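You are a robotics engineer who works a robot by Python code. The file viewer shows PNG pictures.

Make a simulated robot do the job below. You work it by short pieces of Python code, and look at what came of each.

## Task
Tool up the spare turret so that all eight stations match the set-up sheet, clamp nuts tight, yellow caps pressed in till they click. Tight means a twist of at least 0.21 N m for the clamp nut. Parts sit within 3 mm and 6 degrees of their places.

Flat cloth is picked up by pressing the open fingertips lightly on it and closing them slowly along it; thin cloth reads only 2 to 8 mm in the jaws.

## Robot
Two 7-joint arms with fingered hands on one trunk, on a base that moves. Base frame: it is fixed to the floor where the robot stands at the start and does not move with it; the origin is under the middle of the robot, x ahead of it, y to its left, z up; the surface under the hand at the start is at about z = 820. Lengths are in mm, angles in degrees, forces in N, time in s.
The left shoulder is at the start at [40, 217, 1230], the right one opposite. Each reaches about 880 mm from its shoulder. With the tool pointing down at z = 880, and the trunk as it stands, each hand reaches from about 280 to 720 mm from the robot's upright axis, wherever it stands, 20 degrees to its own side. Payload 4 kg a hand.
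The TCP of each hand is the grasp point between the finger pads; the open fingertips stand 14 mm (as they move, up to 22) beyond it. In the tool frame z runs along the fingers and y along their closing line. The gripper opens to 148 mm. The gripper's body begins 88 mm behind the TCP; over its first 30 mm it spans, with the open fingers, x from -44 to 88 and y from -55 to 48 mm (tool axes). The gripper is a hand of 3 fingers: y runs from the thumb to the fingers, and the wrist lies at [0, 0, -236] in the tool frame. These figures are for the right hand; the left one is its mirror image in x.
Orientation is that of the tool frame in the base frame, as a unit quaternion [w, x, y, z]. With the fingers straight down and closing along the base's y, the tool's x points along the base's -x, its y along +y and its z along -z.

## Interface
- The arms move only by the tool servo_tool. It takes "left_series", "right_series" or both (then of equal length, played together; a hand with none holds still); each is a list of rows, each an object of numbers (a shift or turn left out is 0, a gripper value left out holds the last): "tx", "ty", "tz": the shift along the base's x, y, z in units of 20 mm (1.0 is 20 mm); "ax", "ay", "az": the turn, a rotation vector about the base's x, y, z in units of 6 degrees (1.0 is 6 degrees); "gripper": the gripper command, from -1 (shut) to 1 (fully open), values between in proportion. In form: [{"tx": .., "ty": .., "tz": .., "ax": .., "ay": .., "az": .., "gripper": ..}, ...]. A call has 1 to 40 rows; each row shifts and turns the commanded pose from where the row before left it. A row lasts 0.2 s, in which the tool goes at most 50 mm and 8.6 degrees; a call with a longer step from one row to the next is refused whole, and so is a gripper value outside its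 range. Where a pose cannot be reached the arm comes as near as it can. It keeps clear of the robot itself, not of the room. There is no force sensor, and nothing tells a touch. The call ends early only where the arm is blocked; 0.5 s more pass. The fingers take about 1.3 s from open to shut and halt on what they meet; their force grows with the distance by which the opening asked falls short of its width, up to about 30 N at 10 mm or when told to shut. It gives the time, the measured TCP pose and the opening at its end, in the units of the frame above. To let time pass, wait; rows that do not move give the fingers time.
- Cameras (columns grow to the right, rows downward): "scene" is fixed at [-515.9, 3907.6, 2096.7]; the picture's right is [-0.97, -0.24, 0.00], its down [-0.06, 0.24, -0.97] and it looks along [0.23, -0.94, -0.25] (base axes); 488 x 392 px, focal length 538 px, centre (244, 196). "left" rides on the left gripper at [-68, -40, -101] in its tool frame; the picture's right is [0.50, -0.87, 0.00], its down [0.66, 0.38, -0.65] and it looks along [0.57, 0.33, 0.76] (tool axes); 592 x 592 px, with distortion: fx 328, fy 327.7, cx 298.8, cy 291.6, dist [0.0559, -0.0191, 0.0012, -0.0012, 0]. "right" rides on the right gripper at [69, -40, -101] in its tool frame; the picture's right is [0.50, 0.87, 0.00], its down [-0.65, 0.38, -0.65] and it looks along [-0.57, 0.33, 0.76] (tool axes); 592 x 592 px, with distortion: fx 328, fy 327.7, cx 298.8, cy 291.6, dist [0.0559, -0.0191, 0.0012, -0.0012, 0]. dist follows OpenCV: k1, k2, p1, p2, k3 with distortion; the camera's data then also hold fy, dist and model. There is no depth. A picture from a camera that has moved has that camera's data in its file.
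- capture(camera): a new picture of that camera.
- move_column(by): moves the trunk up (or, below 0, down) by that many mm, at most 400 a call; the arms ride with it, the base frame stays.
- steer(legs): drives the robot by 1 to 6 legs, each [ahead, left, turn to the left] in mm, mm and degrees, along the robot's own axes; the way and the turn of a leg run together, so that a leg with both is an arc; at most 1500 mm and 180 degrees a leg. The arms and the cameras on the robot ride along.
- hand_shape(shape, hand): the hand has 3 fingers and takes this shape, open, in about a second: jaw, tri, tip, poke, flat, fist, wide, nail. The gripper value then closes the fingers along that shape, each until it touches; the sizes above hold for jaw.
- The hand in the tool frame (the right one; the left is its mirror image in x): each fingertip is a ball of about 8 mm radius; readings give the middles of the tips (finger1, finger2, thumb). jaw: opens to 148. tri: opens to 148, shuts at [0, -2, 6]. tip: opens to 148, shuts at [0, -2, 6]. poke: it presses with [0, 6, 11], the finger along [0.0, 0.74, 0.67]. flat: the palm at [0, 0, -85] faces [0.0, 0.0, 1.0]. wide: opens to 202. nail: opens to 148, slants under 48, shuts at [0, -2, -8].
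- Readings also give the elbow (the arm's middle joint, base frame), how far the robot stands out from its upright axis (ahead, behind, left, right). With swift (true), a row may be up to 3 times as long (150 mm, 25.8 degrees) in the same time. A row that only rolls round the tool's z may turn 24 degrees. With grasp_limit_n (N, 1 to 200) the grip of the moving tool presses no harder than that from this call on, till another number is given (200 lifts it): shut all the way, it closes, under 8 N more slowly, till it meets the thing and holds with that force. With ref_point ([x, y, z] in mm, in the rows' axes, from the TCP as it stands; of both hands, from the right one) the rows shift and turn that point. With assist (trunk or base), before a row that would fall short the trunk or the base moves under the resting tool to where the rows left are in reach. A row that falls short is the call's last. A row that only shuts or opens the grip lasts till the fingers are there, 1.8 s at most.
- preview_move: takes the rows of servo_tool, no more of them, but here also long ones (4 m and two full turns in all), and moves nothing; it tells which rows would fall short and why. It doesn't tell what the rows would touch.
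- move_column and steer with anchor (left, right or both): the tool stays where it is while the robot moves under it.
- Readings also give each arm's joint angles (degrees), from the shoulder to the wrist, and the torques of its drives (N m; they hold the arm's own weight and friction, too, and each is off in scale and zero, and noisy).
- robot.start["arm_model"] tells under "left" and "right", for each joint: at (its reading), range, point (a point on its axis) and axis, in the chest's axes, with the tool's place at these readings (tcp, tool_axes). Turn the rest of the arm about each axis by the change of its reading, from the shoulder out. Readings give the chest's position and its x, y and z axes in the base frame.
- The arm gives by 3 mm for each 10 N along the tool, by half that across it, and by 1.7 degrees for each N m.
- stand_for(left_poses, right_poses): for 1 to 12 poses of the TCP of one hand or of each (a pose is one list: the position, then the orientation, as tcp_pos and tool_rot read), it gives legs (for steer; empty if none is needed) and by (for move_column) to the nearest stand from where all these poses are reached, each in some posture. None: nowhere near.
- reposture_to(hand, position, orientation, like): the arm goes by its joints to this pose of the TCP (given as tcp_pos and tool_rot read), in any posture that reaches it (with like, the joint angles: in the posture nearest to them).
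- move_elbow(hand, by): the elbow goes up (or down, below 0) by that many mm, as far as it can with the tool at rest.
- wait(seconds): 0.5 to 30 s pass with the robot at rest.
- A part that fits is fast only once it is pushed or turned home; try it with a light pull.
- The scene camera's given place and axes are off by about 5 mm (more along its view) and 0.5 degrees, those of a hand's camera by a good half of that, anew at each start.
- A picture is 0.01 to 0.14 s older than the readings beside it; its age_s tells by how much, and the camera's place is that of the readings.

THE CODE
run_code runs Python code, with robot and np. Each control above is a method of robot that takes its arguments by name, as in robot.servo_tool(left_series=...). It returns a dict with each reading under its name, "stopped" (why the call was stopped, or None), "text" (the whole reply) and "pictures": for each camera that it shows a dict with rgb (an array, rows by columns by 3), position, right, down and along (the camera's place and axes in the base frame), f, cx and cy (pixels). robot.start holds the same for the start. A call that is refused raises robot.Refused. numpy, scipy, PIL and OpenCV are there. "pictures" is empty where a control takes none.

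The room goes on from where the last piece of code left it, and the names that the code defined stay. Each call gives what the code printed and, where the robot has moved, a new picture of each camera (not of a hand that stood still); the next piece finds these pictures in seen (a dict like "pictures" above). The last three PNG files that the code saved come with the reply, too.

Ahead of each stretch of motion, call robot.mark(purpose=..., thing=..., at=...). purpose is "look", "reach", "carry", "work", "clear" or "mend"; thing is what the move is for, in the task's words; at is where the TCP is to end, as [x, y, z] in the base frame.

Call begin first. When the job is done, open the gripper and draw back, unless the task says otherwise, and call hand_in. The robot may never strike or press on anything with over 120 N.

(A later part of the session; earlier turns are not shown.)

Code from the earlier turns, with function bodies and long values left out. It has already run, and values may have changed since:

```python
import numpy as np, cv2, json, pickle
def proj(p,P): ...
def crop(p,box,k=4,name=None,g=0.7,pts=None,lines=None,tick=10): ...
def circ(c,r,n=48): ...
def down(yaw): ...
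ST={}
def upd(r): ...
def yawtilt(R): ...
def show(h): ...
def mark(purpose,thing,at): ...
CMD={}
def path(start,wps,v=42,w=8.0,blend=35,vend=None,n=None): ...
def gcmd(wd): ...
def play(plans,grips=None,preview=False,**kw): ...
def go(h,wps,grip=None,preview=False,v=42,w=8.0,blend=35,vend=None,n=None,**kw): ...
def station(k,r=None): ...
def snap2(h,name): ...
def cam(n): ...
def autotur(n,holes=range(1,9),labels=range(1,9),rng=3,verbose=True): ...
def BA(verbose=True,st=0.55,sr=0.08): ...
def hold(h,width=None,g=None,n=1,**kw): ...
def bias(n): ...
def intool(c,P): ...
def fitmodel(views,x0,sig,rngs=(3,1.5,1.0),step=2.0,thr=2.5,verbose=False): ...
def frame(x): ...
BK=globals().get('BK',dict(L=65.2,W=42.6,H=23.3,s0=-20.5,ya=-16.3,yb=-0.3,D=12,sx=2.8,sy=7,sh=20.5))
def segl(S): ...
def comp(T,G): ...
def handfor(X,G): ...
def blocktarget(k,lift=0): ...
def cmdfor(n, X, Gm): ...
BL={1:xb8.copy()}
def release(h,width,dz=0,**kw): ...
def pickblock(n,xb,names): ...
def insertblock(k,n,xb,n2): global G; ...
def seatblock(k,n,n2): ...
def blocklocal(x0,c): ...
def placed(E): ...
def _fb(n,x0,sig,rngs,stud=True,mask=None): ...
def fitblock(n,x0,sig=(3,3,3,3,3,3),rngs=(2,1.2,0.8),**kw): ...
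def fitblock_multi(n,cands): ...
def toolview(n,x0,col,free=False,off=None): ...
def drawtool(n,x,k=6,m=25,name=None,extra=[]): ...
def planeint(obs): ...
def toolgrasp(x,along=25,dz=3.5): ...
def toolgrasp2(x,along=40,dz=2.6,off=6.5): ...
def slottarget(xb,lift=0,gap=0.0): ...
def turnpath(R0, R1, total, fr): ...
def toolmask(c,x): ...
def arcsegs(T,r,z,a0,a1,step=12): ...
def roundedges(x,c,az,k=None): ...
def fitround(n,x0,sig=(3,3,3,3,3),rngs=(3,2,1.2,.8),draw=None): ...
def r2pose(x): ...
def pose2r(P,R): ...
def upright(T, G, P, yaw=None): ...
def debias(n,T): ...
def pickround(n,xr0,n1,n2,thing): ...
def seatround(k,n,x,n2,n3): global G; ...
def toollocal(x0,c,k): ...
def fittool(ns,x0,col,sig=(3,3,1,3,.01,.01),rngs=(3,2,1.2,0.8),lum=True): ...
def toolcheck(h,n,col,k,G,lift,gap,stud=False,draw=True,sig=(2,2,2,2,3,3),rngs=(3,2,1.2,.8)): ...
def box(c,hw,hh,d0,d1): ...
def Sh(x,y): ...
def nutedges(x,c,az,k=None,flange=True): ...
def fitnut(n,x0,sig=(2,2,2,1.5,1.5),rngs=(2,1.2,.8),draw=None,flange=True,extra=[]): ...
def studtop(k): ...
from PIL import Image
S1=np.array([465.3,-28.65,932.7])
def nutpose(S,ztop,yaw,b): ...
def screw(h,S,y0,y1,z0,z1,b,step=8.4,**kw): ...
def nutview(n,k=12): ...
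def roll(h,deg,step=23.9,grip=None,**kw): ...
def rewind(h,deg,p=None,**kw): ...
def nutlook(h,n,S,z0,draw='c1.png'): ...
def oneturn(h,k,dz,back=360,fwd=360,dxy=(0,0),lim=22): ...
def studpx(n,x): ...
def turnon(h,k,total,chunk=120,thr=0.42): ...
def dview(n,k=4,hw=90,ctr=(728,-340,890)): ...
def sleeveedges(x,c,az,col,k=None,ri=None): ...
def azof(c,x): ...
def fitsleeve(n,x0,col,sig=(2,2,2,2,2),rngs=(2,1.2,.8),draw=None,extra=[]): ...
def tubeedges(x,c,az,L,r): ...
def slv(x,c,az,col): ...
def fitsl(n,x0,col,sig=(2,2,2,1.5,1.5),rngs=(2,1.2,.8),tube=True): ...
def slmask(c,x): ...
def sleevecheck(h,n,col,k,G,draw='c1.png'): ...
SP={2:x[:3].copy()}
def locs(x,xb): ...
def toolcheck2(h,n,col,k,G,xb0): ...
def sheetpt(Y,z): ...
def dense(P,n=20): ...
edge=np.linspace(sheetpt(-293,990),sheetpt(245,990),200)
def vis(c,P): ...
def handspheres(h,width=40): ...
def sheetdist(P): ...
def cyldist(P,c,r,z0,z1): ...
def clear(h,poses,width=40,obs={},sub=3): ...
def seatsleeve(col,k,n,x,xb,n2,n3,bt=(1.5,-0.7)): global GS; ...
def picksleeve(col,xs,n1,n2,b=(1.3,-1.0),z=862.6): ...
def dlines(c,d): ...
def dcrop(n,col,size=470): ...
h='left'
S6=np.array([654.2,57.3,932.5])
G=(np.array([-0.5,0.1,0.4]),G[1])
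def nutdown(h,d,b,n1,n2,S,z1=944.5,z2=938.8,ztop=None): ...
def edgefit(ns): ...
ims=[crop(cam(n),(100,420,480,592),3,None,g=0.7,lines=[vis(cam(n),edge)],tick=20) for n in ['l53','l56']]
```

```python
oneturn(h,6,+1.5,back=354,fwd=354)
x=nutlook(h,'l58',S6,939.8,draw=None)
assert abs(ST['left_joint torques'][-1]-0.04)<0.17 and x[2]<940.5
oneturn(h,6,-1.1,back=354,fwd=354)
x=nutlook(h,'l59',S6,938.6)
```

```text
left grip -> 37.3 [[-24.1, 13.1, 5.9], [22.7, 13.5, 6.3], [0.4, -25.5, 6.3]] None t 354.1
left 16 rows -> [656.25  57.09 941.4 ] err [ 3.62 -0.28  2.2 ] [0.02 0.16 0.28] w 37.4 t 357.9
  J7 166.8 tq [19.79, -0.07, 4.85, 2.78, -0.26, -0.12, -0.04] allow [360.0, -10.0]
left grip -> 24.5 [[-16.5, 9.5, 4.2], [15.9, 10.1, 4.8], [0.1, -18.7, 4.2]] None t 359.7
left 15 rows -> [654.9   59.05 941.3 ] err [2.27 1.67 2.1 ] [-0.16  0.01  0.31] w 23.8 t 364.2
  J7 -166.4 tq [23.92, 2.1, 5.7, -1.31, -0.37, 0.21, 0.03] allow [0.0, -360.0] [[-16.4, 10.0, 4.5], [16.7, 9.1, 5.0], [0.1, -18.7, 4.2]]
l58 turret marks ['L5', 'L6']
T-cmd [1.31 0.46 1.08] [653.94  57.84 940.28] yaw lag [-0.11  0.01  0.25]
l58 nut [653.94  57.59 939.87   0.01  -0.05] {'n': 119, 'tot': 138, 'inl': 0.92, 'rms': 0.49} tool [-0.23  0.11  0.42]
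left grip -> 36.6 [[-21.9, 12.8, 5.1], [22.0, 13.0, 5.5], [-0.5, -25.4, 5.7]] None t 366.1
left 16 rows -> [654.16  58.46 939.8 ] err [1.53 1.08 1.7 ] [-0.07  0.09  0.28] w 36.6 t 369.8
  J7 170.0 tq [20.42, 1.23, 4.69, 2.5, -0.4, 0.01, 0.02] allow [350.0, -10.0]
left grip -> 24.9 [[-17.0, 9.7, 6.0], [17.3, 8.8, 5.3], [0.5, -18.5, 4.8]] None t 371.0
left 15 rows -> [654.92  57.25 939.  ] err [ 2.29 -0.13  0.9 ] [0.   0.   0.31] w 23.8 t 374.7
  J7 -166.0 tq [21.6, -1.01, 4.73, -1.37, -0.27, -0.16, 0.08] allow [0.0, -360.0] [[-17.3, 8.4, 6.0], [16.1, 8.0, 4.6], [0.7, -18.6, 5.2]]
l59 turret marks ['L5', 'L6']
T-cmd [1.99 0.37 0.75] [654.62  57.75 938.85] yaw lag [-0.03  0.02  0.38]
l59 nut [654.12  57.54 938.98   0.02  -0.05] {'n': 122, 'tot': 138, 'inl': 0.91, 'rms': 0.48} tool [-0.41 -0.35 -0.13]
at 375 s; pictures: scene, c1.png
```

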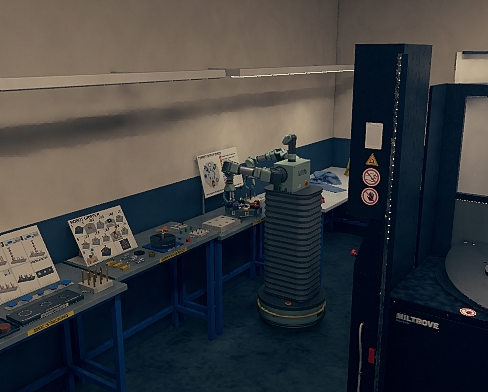

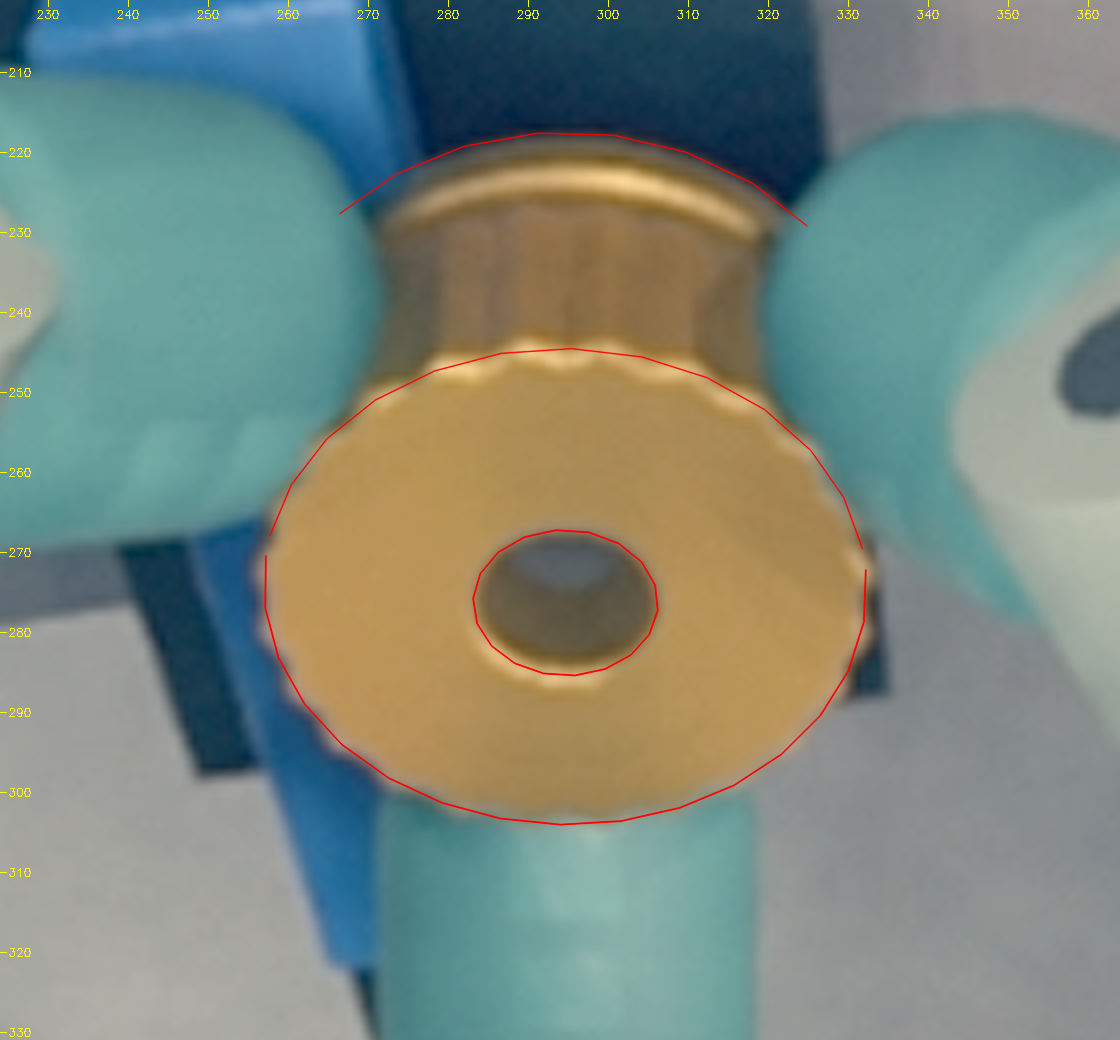

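```python
def turnon(h,total,chunks,base,thr=0.19):
    done=0; sg=1 if h=='right' else -1
    for d in chunks:
        d=min(d,total-done)
        if d<1: break
        roll(h,-d); done+=d
        tw=sg*(ST[h+'_joint torques'][-1]-base); print('   done',done,'twist',round(tw,2))
        if tw>thr: return done,True
    return done,False
p=CMD[h][0]+[0,0,-1.0]
mark('work','wind the wrist back for the next turn of the clamp nut of station 6',p)
hold(h,37); rewind(h,354,p)
mark('work','turn the clamp nut of station 6 tight',p)
hold(h,g=-1,grasp_limit_n=22); d,tight=turnon(h,354,[262,92],0.04)
x=nutlook(h,'l60',S6,937.4)
if not tight:
    p=CMD[h][0]+[0,0,-0.4]
    mark('work','wind the wrist back for the last turn of the clamp nut of station 6',p)
    hold(h,37); rewind(h,220,p)
    mark('work','turn the clamp nut of station 6 tight',p)
    hold(h,g=-1,grasp_limit_n=200); print(ST['left_joint torques']); d,tight=turnon(h,220,[70,47,47,56],0.04)
    x=nutlook(h,'l61',S6,937)
```

```text
left grip -> 36.9 [[-23.0, 13.2, 6.3], [23.2, 13.1, 6.2], [0.3, -25.8, 6.2]] None t 375.8
left 16 rows -> [654.86  59.46 938.1 ] err [2.23 2.08 1.  ] [-0.07  0.09  0.54] w 36.7 t 379.8
  J7 171.5 tq [19.51, -0.42, 4.74, 1.67, -0.28, -0.08, 0.01] allow [360.0, -10.0]
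left grip -> 25.3 [[-17.3, 9.0, 4.9], [16.3, 9.3, 4.8], [0.1, -19.3, 5.3]] None t 381.5
left 11 rows -> [654.68  57.9  937.8 ] err [2.05 0.53 0.7 ] [ 0.11 -0.12  0.57] w 25.1 t 384.9
  J7 -74.5 tq [23.52, 1.19, 5.46, -0.71, -0.31, 0.14, 0.16] allow [90.0, -270.0] [[-17.3, 9.0, 4.9], [16.3, 9.3, 4.8], [0.3, -19.5, 4.9]]
   done 262 twist -0.12
left 4 rows -> [656.12  57.15 938.9 ] err [ 3.49 -0.22  1.8 ] [-0.15  0.17  0.31] w 24.8 t 386.3
  J7 -166.1 tq [23.85, 0.63, 5.47, -2.05, -0.36, 0.2, 0.11] allow [0.0, -360.0] [[-17.1, 9.9, 4.7], [16.3, 9.3, 4.8], [0.0, -18.6, 4.7]]
   done 354 twist -0.07
l60 turret marks ['L6']
T-cmd [2.6  0.79 1.77] [655.23  58.17 938.87] yaw lag [-0.15  0.25  0.26]
l60 nut [654.8   57.46 938.68   0.    -0.01] {'n': 122, 'tot': 138, 'inl': 0.89, 'rms': 0.5} tool [-0.82 -0.08  0.2 ]
left grip -> 37.3 [[-21.9, 12.5, 5.8], [21.8, 13.1, 5.2], [0.1, -25.8, 5.0]] None t 388.1
left 10 rows -> [653.98  58.08 939.1 ] err [1.35 0.7  2.4 ] [0.15 0.05 0.41] w 37.3 t 390.7
  J7 49.2 tq [21.02, 0.1, 4.11, -0.41, -0.29, 0.09, -0.06] allow [220.0, -150.0]
left grip -> 26.6 [[-15.0, 9.3, 5.0], [15.9, 10.2, 5.2], [-0.5, -19.3, 3.9]] None t 392.7
[23.45, 0.02, 5.47, -0.24, -0.35, -0.01, 0.08]
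left 3 rows -> [656.51  57.83 936.9 ] err [3.88 0.45 0.2 ] [ 0.15 -0.05  0.7 ] w 25.8 t 393.8
  J7 -18.1 tq [22.94, -1.48, 6.51, 0.9, -0.08, -0.07, -0.08] allow [150.0, -220.0] [[-11.8, 12.4, 3.5], [19.2, 5.3, 4.4], [-0.5, -19.3, 3.9]]
   done 70 twist 0.12
left 2 rows -> [650.92  57.71 938.1 ] err [-1.71  0.33  1.4 ] [0.34 0.14 0.48] w 24.8 t 394.8
  J7 -63.8 tq [25.25, 1.5, 5.34, -4.12, -1.39, -1.21, -0.2] allow [100.0, -260.0] [[-13.2, 17.5, 5.2], [15.1, 0.2, 2.1], [0.3, -17.8, 3.9]]
   done 117 twist 0.24
l61 turret marks ['L1', 'L6']
T-cmd [-1.16  0.39  1.31] [651.47  57.77 938.01] yaw lag [0.38 0.09 0.51]
l61 nut [655.34  57.47 936.32   0.03   0.03] {'n': 82, 'tot': 138, 'inl': 0.62, 'rms': 0.75} tool [-3.84  0.53  1.68]
at 395 s; pictures: scene, left, c1.png
```

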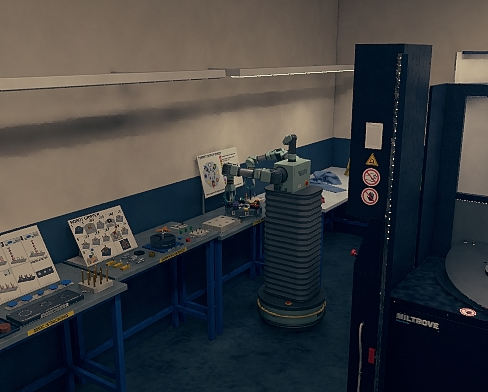

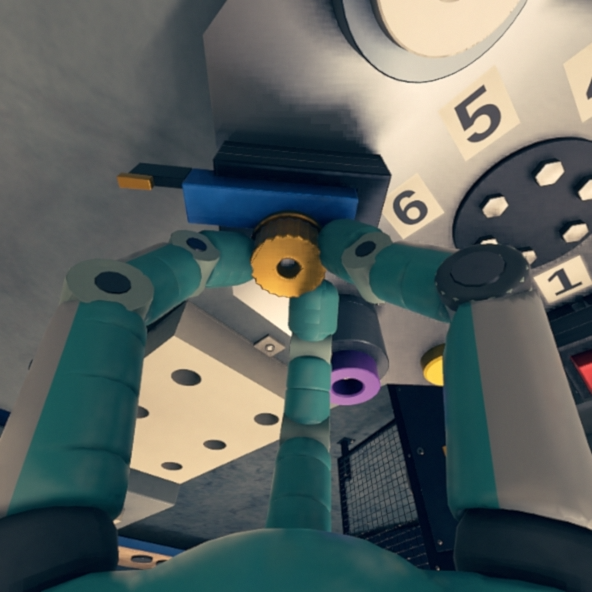

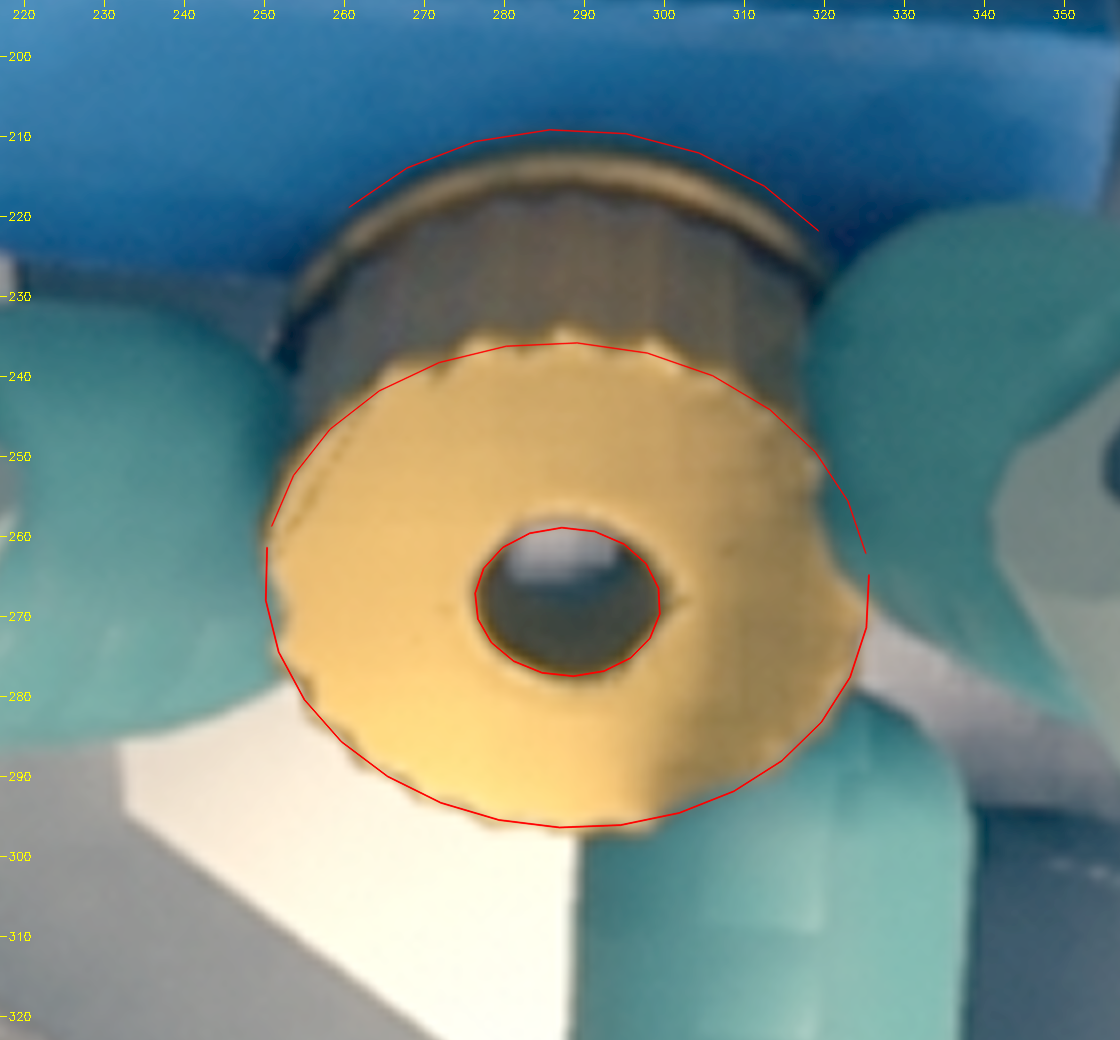

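```python
for i in range(3):
    r=upd(robot.wait(seconds=0.5)); print(ST['t'],ST['left_joint torques'],ST['right_joint torques'],np.array(ST['left_fingertips']).tolist())
```

```text
395.3 [24.99, 0.17, 6.59, -4.55, -1.57, -1.91, -0.27] [18.87, -2.06, 5.59, -1.49, -0.09, -0.03, 0.18] [[-14.2, 16.5, 4.5], [11.3, 8.1, 2.5], [-0.3, -18.8, 3.8]]
395.8 [22.08, 9.46, 2.26, -3.72, -1.36, 1.25, 0.06] [19.37, -1.71, 5.51, -1.11, -0.15, -0.1, 0.24] [[-9.7, -14.2, -4.5], [-11.7, 3.1, -10.1], [-0.1, -9.6, 0.9]]
396.5 [14.05, 2.26, 0.78, -0.42, -0.09, 1.31, 0.05] [18.47, -2.03, 5.74, -1.6, -0.01, 0.03, 0.18] [[-12.8, -3.5, 5.6], [-2.2, 0.3, 1.4], [0.0, -16.4, 6.7]]
at 396 s; pictures: scene, left
```

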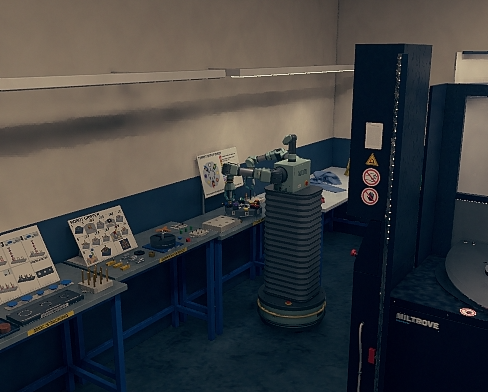

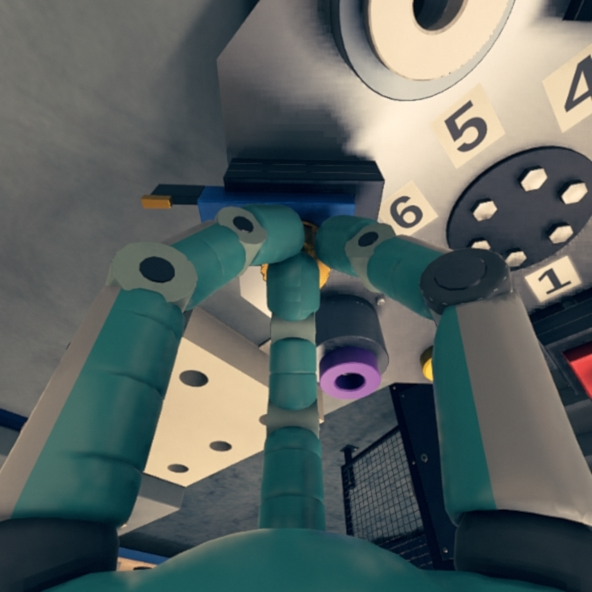

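```python
show(h); print(ST['left_tcp_pos'],ST['left_gripper_width'])
p,R=CMD[h]
mark('mend','grip the clamp nut of station 6 anew',p)
play({h:[(p,R),(p+[0,0,4],R),(p+[0,0,5],R),(p+[0,0,5],R),(p+[0,0,5],R)]},grips={h:gcmd(38)})
print(ST['left_gripper_width'],ST['left_joint torques'],np.array(ST['left_fingertips']).tolist())
x=nutlook(h,'l62',S6,937)
```

```text
left pos [657.4   55.39 948.  ] yaw,tilt (-13.0, array([ 0.9, -0.5])) w 4.5 J [96.1, 18.6, -109.2, 84.3, -108.0, 86.1, -64.5] stop None t 396.5
[636.7, -172.8, 948.0] 4.5
left 4 rows -> [655.55  58.43 944.2 ] err [2.92 1.06 2.5 ] [ 0.12 -0.11  0.48] w 37.9 t 398.6
37.9 [19.99, 0.25, 4.25, -0.88, -0.34, -0.12, 0.12] [[-24.5, 14.5, 6.0], [23.3, 14.7, 6.0], [0.3, -26.9, 5.8]]
l62 turret marks []
T-cmd [2.27 1.3  1.71] [654.9   58.68 943.41] yaw lag [ 0.06 -0.09  0.49]
l62 nut [653.58  58.25 936.94   0.02  -0.02] {'n': 133, 'tot': 138, 'inl': 0.81, 'rms': 0.57} tool [ 1.2  -0.71  6.46]
at 399 s; pictures: scene, left, c1.png
```

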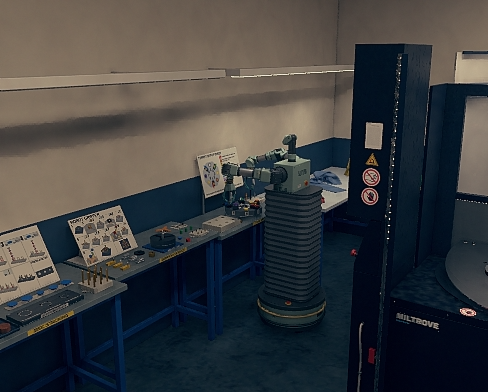

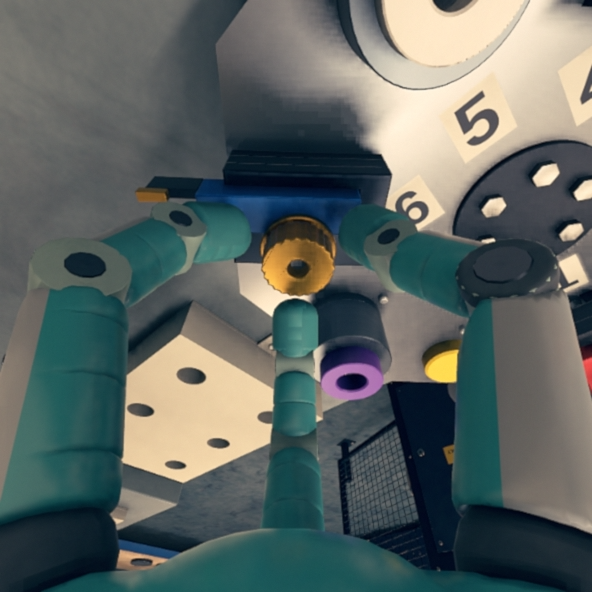

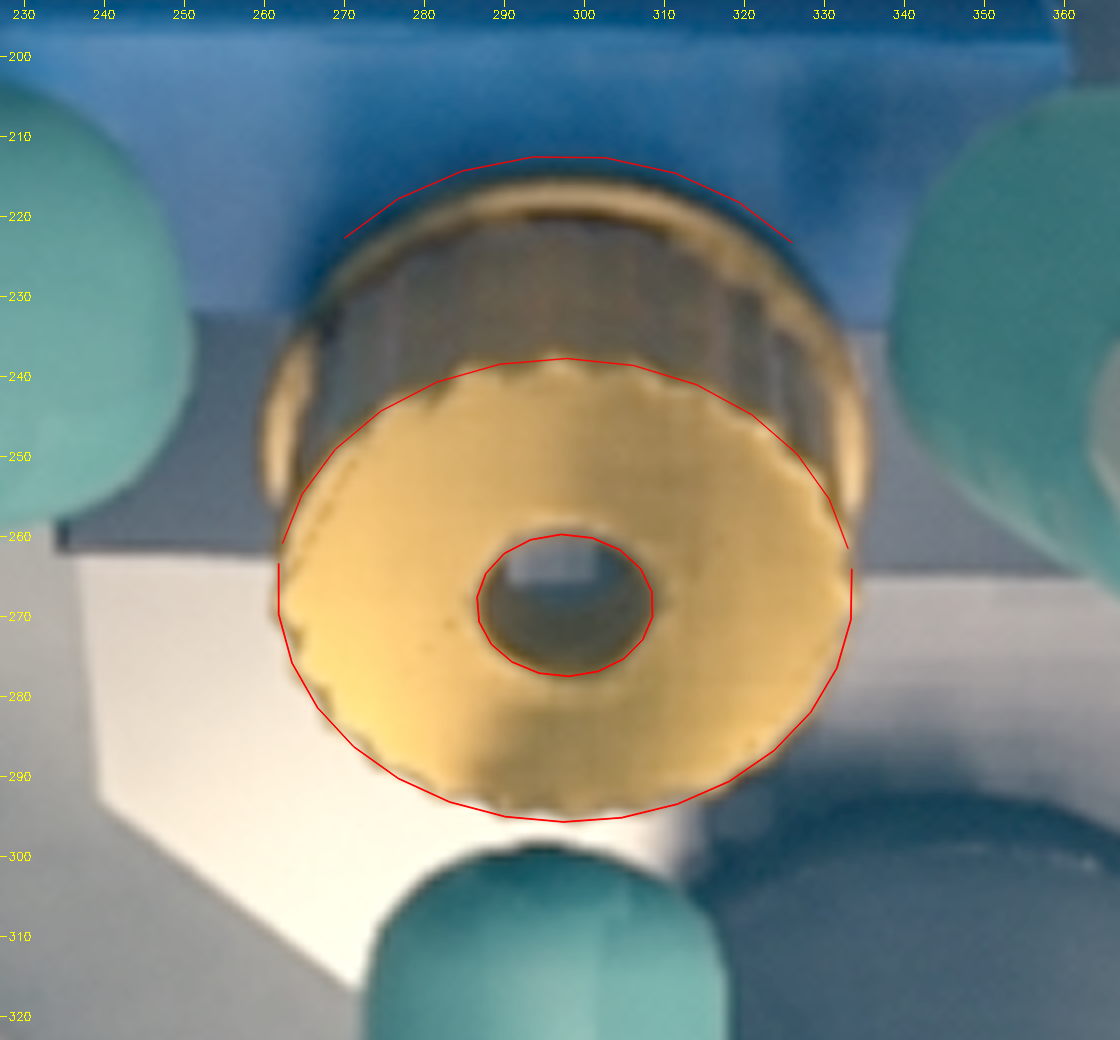

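```python
def ribphase(n,x):
    c=cam(n); az=azof(c,x); a=np.radians(np.arange(az-50,az+50,0.5)); g=c['rgb'].astype(np.float32).mean(2); v=0
    for r in(13.3,13.7,14.1):
        u=proj(c,np.c_[x[0]+r*np.cos(a),x[1]+r*np.sin(a),np.full(len(a),x[2])]).astype(np.float32); v=v+cv2.remap(g,u[None,:,0],u[None,:,1],cv2.INTER_LINEAR)[0]
    v=(v-np.polyval(np.polyfit(a-a.mean(),v,3),a-a.mean()))*np.hanning(len(a)); z=(v*np.exp(1j*24*a)).sum(); return round(np.degrees(np.angle(z))/24%15,1),round(abs(z)/len(a),1)
print('ribs',ribphase('l62',x))
p,R=CMD[h]; c=cam('l62'); d=x[:3]+[0,0,0.1]-c['T'][0]; t=p+d*[0.8,0.8,1]; print(t)
mark('mend','grip the clamp nut of station 6 anew',t)
go(h,[(t,None)],v=4,vend=0.6)
snap2(h,'l63'); x=fitnut('l63',x,sig=(1,1,1,.05,.05)); print('ribs',ribphase('l63',x),ST['left_joint torques'])
mark('work','turn the clamp nut of station 6 tight',t)
hold(h,g=-1,grasp_limit_n=26); print(ST['left_joint torques'])
roll(h,-30,step=10); t1=0.04-ST['left_joint torques'][-1]
if t1<0.3: roll(h,-9); 
snap2(h,'l64')['cmd']=None
mark('clear','clamp nut of station 6',t+[0,0,30])
hold(h,41,grasp_limit_n=200); print(ST['left_joint torques'])
snap2(h,'l65'); x=fitnut('l65',x,sig=(1,1,1,.05,.05),draw='c1.png'); print('ribs',ribphase('l65',x))
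Image.fromarray(cam('l64')['rgb'][150:400,170:420]).resize((1000,1000),Image.LANCZOS).save('c2.png')
```

```text
ribs (np.float64(4.3), np.float64(11.2))
[651.58  57.03 935.34]
left 3 rows -> [654.19  58.37 936.5 ] err [2.61 1.33 1.16] [ 0.12 -0.11  0.48] w 37.9 t 399.5
l63 nut [653.47  58.45 935.47   0.02  -0.02] {'n': 136, 'tot': 138, 'inl': 0.77, 'rms': 0.62} tool [0.05 0.75 0.91]
ribs (np.float64(4.4), np.float64(11.7)) [20.18, 1.0, 4.39, -0.48, -0.34, -0.05, 0.11]
left grip -> 23.3 [[-17.8, 9.1, 4.9], [17.6, 8.0, 6.1], [-0.2, -18.2, 5.8]] None t 401.1
[20.78, 1.07, 4.29, -1.72, -0.56, -0.08, 0.07]
left 3 rows -> [653.57  58.03 935.7 ] err [1.99 1.   0.36] [-0.07  0.25  0.48] w 22.7 t 402.3
  J7 -93.6 tq [22.27, 0.29, 5.27, -0.93, -0.65, -0.56, 0.03] allow [80.0, -290.0] [[-14.0, 14.9, 5.5], [16.8, 4.5, 5.0], [-0.2, -18.2, 5.8]]
left 1 rows -> [651.76  59.19 936.8 ] err [0.19 2.15 1.46] [-0.05  0.25  1.12] w 22.6 t 403.2
  J7 -101.8 tq [20.88, -0.82, 4.4, -1.28, -0.51, -0.83, -0.21] allow [70.0, -300.0] [[-15.4, 15.4, 5.1], [15.4, 3.4, 5.2], [-0.2, -18.2, 5.8]]
left grip -> 41.3 [[-25.2, 14.3, 6.8], [25.8, 14.2, 6.2], [-0.3, -27.7, 5.9]] None t 404.6
[19.33, 0.22, 4.35, -1.21, -0.3, 0.01, 0.02]
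l65 nut [653.98  57.88 935.95   0.04  -0.03] {'n': 134, 'tot': 138, 'inl': 0.83, 'rms': 0.51} tool [-0.37  1.28 -0.16]
ribs (np.float64(14.2), np.float64(14.4))
at 405 s; pictures: scene, left, c1.png, c2.png
```

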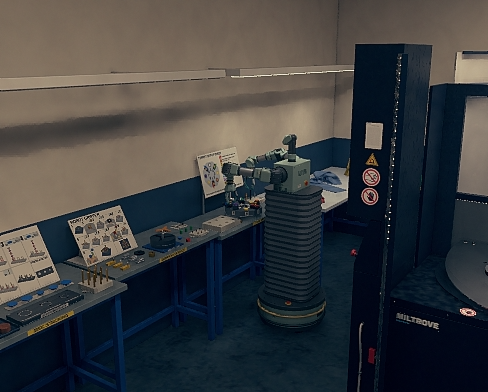

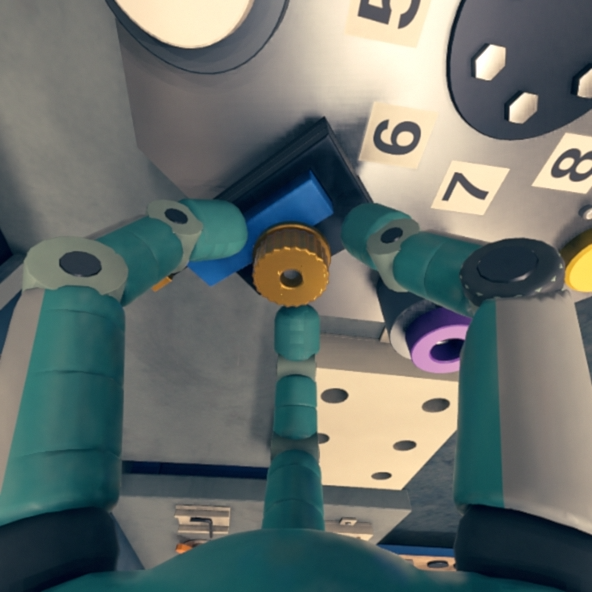

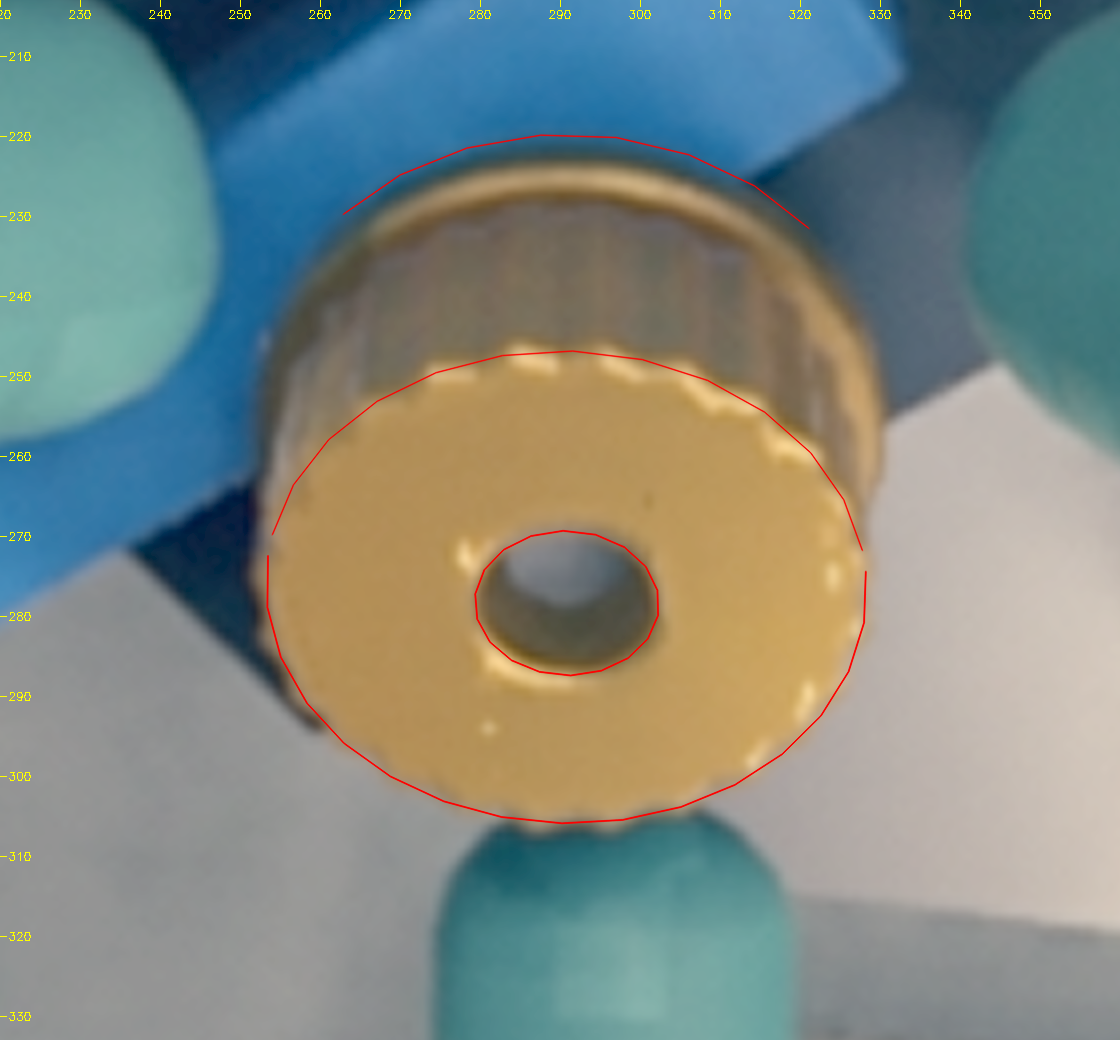

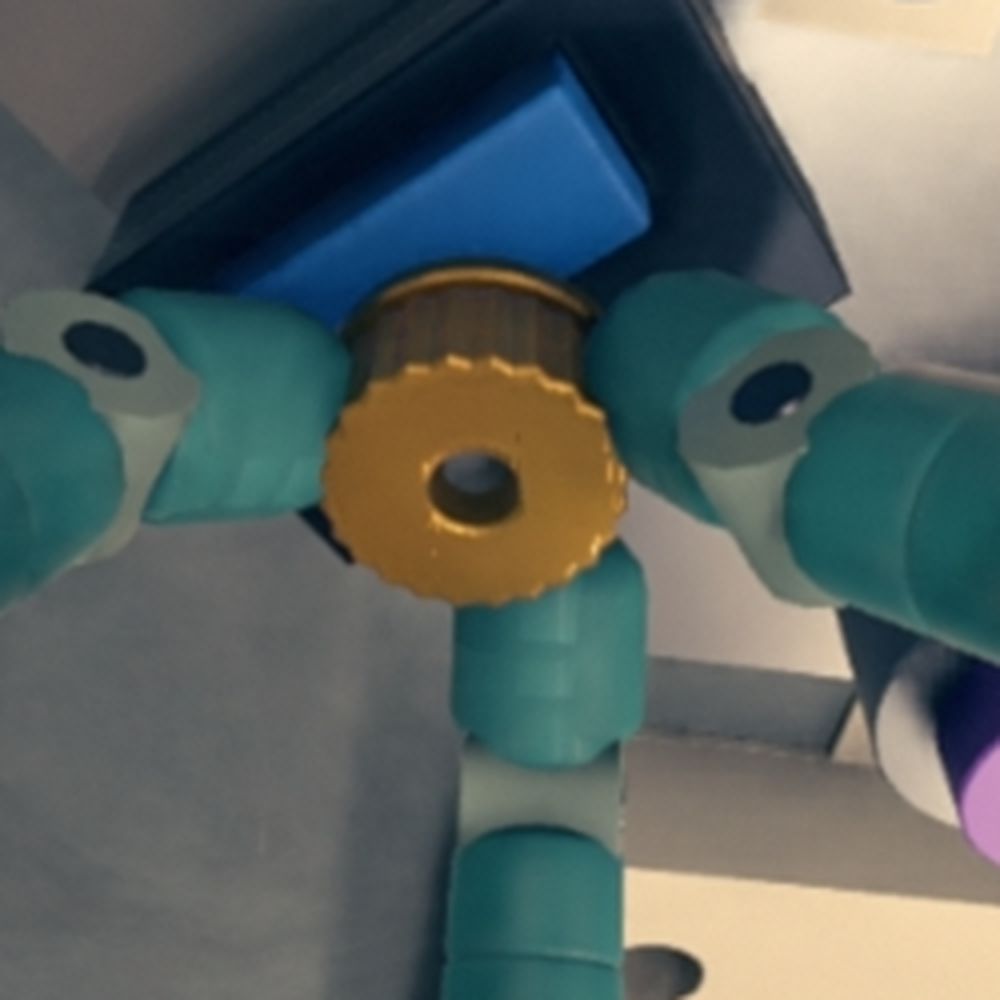

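```python
p,R=CMD[h]; y0=yawtilt(R)[0]; print(p,y0)
t=np.array([472.4,173.7,886.])-[1.6,0.3,1.0]
wps=[(p+[-1,0,30],down(y0+10)),(np.array([570,105,972.]),down(30)),(np.array([484,166,950.]),down(95)),(t+[0,0,12],down(112)),(t,down(115))]
P=path(CMD[h],wps,w=8.4,blend=18,vend=0.6)
OB={'purple':(SP[7],17,880,937),'white':(SP[5],17,880,937),'nut1':(S1,16,900,937),'cap8':(station(8),20,880,900)}
cl=clear(h,P,38,obs=OB); print(len(P),cl)
pv=play({h:P},preview=True)
assert min(v[0] for v in cl.values())>8 and 'every row' in pv['text']
mark('reach','last clamp nut',t)
r=play({h:P},grips={h:[gcmd(41)]*4+[gcmd(37)]*(len(P)-4)})
snap2(h,'l66'); autotur('l66'); BA(0); c=cam('l66'); print(bias('l66'),ST['left_joint angles'])
xn=fitnut('l66',np.array([472.4,173.7,834.7,0,0]),sig=(3,3,.3,.05,.05),rngs=(3,2,1.2,.8))
rk=np.array([[627,211,861],[447,211,861],[447,300,861.]])
crop(c,(130,20,470,340),3,'c1.png',g=0.7,lines=[dense(rk)]+segl(nutedges(xn,c,azof(c,xn))),tick=20)
```

```text
[651.58  57.03 935.34] -52.0
23 {'sheet': (39.7, [651, 57, 946]), 'purple': (13.4, [545, 123, 965]), 'white': (38.1, [652, 57, 935]), 'nut1': (116.6, [472, 173, 897]), 'cap8': (45.0, [471, 173, 885])}
22 rows; every row is in reach
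left fingertips at the last pose, as now bent (base frame): [[488.0, 25.0, 881.0], [493.0, -25.0, 881.0], [532.0, 4.0, 881.0]]
left 22 rows -> [472.55 174.12 886.8 ] err [1.75 0.72 1.8 ] [0.13 0.32 0.35] w 37.3 t 410.3
l66 turret marks ['L1', 'L2', 'L8']
[1.25 0.46 0.84] [78.7, 47.1, -99.5, 129.4, -137.2, 98.0, 79.5]
l66 nut [473.25 173.37 834.01   0.01  -0.  ] {'n': 120, 'tot': 138, 'inl': 0.76, 'rms': 0.62} tool [ 1.2  -1.01 51.82]
at 410 s; pictures: scene, left, c1.png
```

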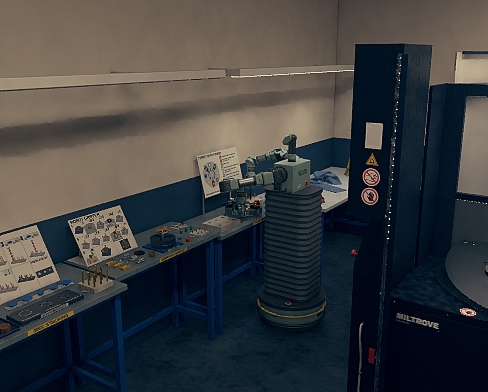

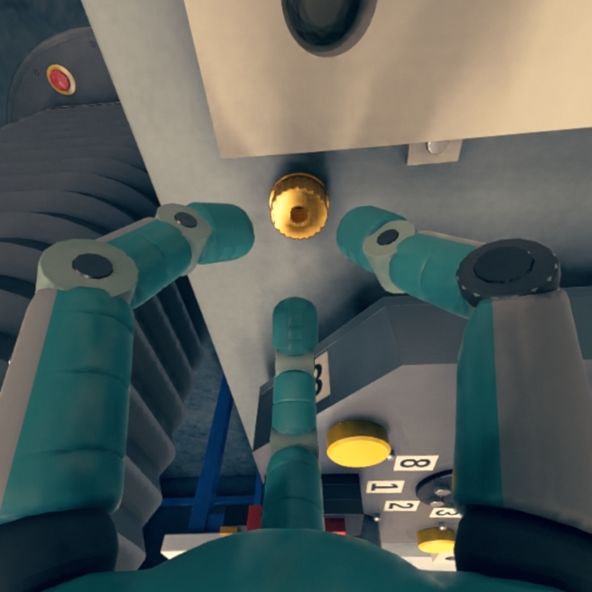

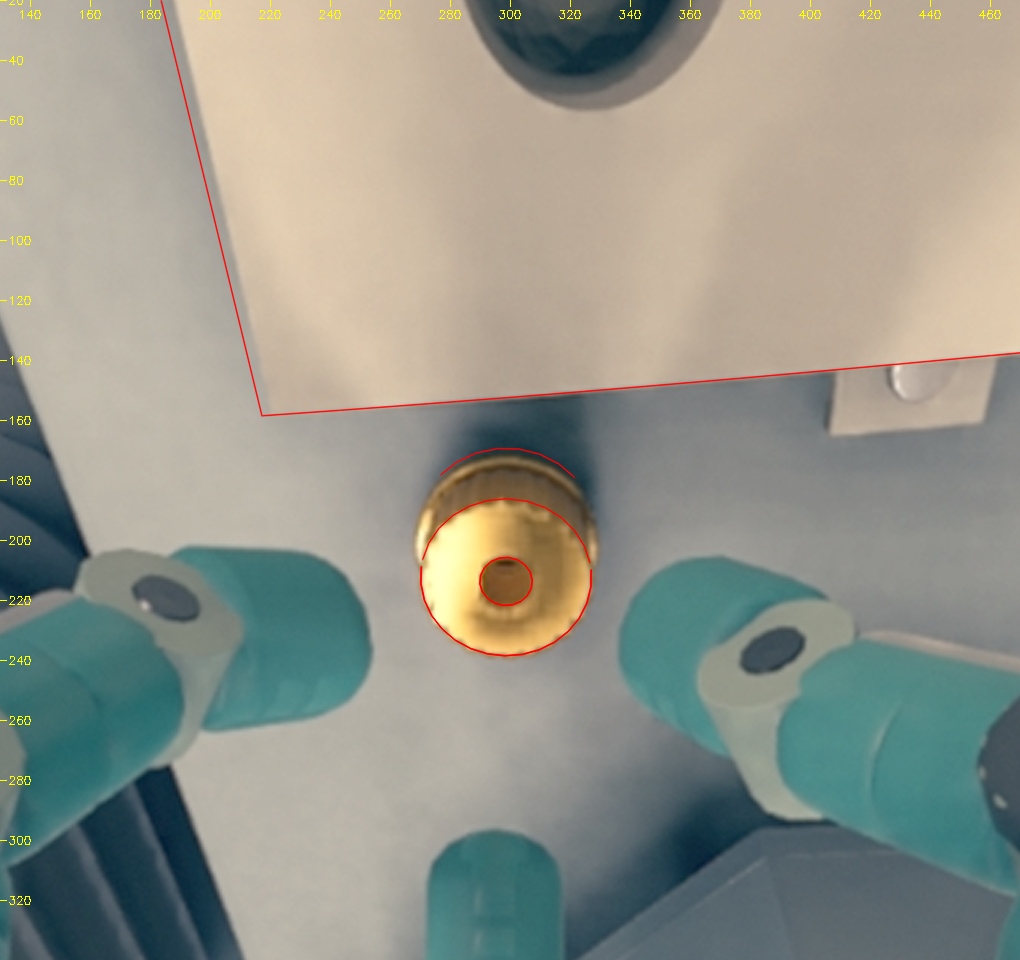

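```python
C,rr=handspheres('left',37)
def boxd(P,lo,hi): return np.linalg.norm(np.maximum(0,np.array(lo)-P)+np.maximum(0,P-np.array(hi)),axis=1)
for y in (110,115,120): print(y,(boxd(np.array([473,173.5,835.8])+down(y).apply(C),(447.7,211,800),(627,465,861))-rr).min())
t=np.array([473.1,173.5,835.8])-[1.4,0.5,1.0]
mark('reach','last clamp nut',t)
go(h,[(t+[0,0,24],None),(t,None)],v=15,blend=7,vend=0.35)
snap2(h,'l67'); c=cam('l67'); xn=fitnut('l67',xn,sig=(2,2,1,.05,.05),draw='c1.png'); print(bias('l67'),c['tips'].tolist())
loc=intool(c,xn[:3])
if np.hypot(*loc[:2])<1.8 and loc[2]<2.6:
    hold(h,g=-1,grasp_limit_n=22); p=CMD[h][0]
    snap2(h,'l68'); xn=fitnut('l68',xn,sig=(2,2,1,.05,.05),draw='c2.png')
```

```text
110 0.936076860990859
115 4.865324352295556
120 1.7511099325711559
left 6 rows -> [474.51 173.98 836.2 ] err [2.81 0.98 1.4 ] [0.13 0.32 0.35] w 37.3 t 411.9
l67 nut [472.93 172.54 833.54   0.    -0.01] {'n': 134, 'tot': 138, 'inl': 0.75, 'rms': 0.62} tool [0.02 1.48 2.26]
[2.56 0.19 0.99] [[-23.2, 13.8, 6.4], [23.3, 12.9, 5.6], [0.2, -27.0, 5.9]]
left grip -> 23.4 [[-15.6, 8.2, 4.7], [17.1, 9.0, 6.6], [-0.2, -17.6, 4.8]] None t 413.5
l68 nut [473.66 172.14 833.76   0.01  -0.01] {'n': 113, 'tot': 138, 'inl': 0.72, 'rms': 0.66} tool [1.   0.86 1.78]
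at 414 s; pictures: scene, left, c1.png, c2.png
```

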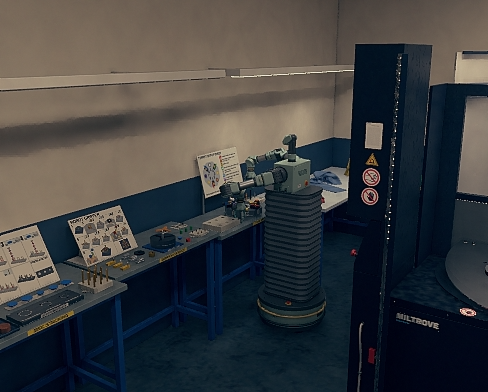

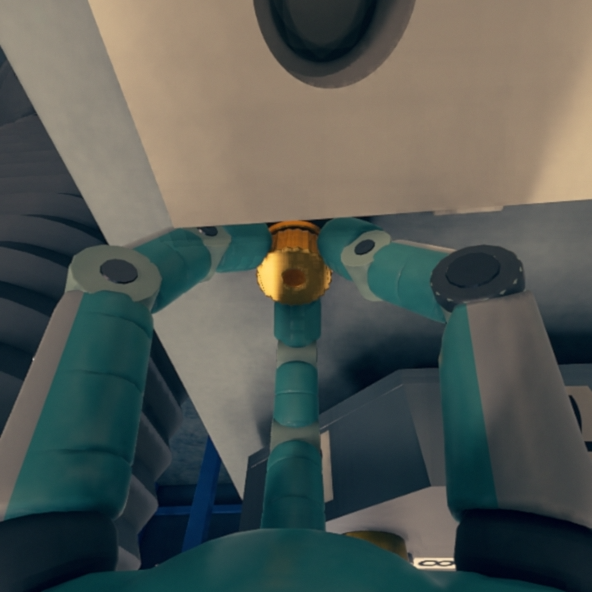

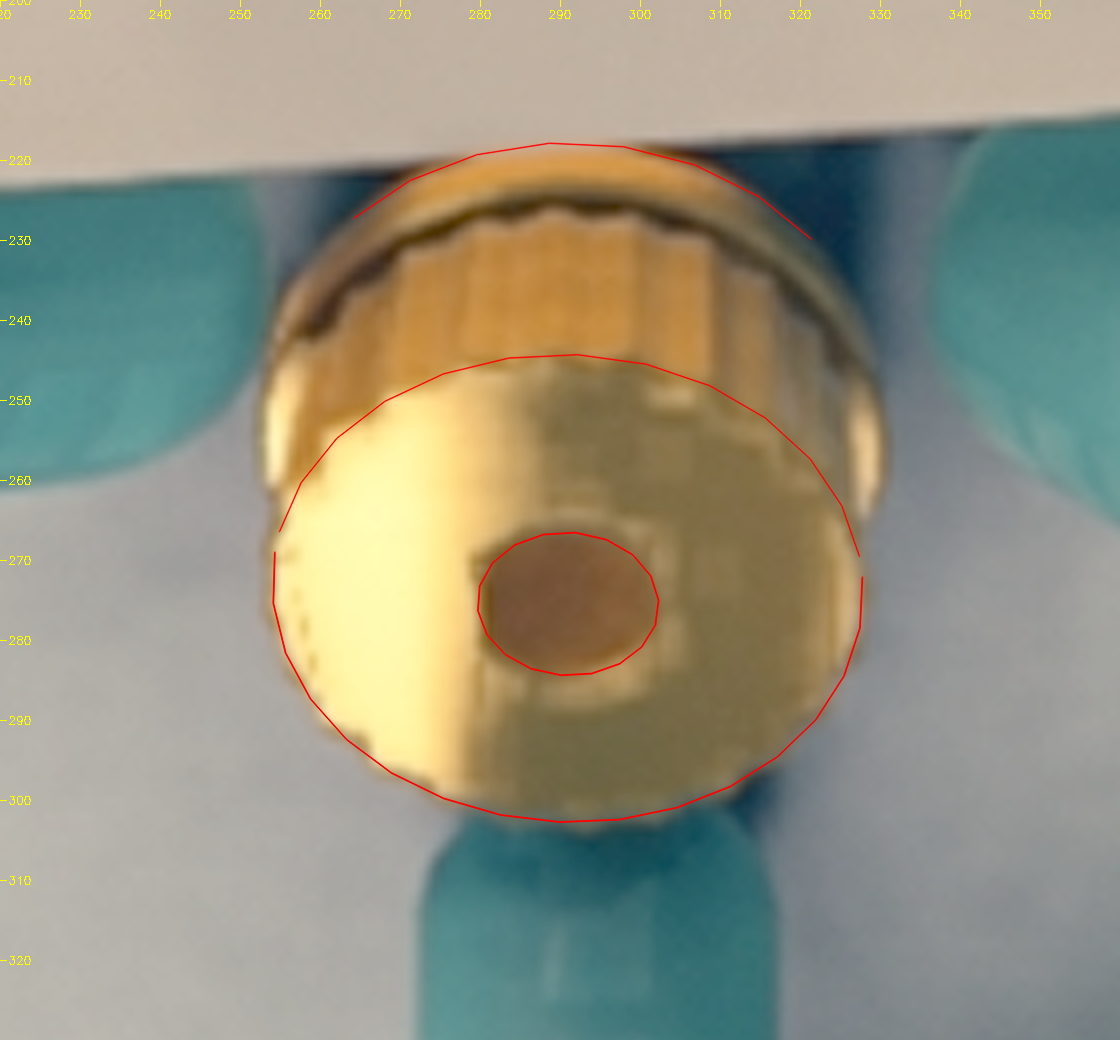

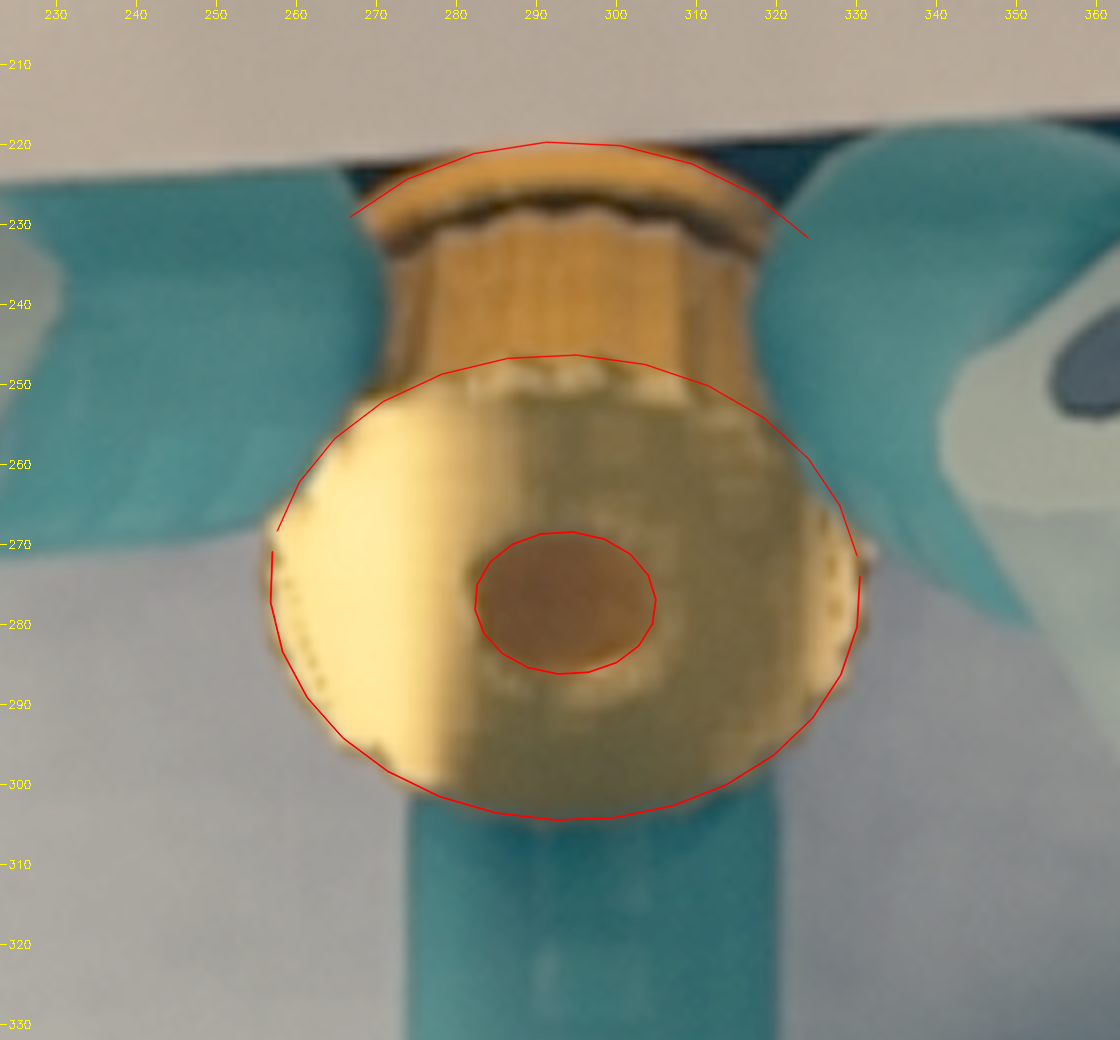

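```python
p,R=CMD[h]; S4=studtop(4); Rn=down(222); OB['nut6']=(S6,16,900,937)
G=(np.array([0.4,0.5,1.0]),G[1])
t=np.r_[S4[:2],932.5+15.8+8+1.0]-Rn.apply([0.4,0.5,0])-[2.0,0.5,1.5]
wps=[(p+[0,0,48],None),(np.array([492,140,962.]),down(150)),(t*[1,1,0]+[-10,14,968],down(216)),(t,Rn)]
P=path(CMD[h],wps,v=36,w=8.3,blend=20,vend=0.4); cl=clear(h,P,25,obs=OB); print(len(P),cl)
pv=play({h:P},preview=True)
assert min(v[0] for v in cl.values())>8 and 'every row' in pv['text']
mark('carry','clamp nut to the stud of station 4',t)
r=play({h:P})
def studcheck(n,k,x0b):
    snap2(h,n); autotur(n); BA(0); c=cam(n)
    x=fitnut(n,np.r_[comp(c['T'],G)[0],0,0],sig=(2,2,.4,.1,.1))
    print('bias',bias(n),c['tips'].tolist(),ST['left_joint angles'],ST["left joints allow a turn about the tool's z of"],ST['left_joint torques'])
    xb=fitblock(n,np.r_[x0b[:4],0,0],sig=(1,1,.3,.5,.02,.02),rngs=(1.5,1.0,.8),stud=False)
    sb=frame(np.r_[xb[:4],0,0])((BK['sx'],BK['sy'],0)); print('stud',sb,'nut-stud',x[:3]-sb)
    crop(c,(190,80,410,310),5,'c2.png',g=0.5,lines=list(frame(xb)(blocklocal(xb,c)))+[circ(sb,3.95)]+segl(nutedges(x,c,azof(c,x))))
    return x,xb,sb
x,xb,sb=studcheck('l69',4,BL[4])
```

```text
17 {'sheet': (34.6, [657, -101, 956]), 'purple': (14.7, [550, 55, 964]), 'white': (35.6, [627, -58, 967]), 'nut1': (65.9, [563, 36, 965]), 'cap8': (37.8, [472, 173, 860]), 'nut6': (55.5, [576, 17, 965])}
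16 rows; every row is in reach
left fingertips at the last pose, as now bent (base frame): [[575.0, -335.0, 952.0], [605.0, -322.0, 951.0], [579.0, -304.0, 952.0]]
left 16 rows -> [ 660.55 -102.67  956.6 ] err [ 3.2  -1.37  0.8 ] [0.14 0.22 0.01] w 23.5 t 417.9
l69 turret marks ['L4', 'L5', 'L6']
l69 nut [ 660.01 -102.95  956.12    0.02    0.  ] {'n': 120, 'tot': 138, 'inl': 0.88, 'rms': 0.5} tool [0.39 0.84 0.66]
bias [ 1.81 -1.28  0.99] [[-16.4, 11.1, 5.1], [16.9, 9.7, 6.0], [-0.2, -17.6, 4.8]] [80.0, -4.7, -78.4, 61.2, -144.5, 117.7, 156.4] [340.0, -20.0] [20.83, -1.06, 4.16, 2.95, -0.31, 0.03, -0.02]
l69 block [ 652.59 -103.26  912.19  -45.38   -0.      0.  ] {'n': 155, 'tot': 272, 'inl': 0.83, 'rms': 0.46}
stud [ 659.68 -100.48  912.19] nut-stud [ 0.34 -2.46 43.94]
at 418 s; pictures: scene, left, c2.png
```

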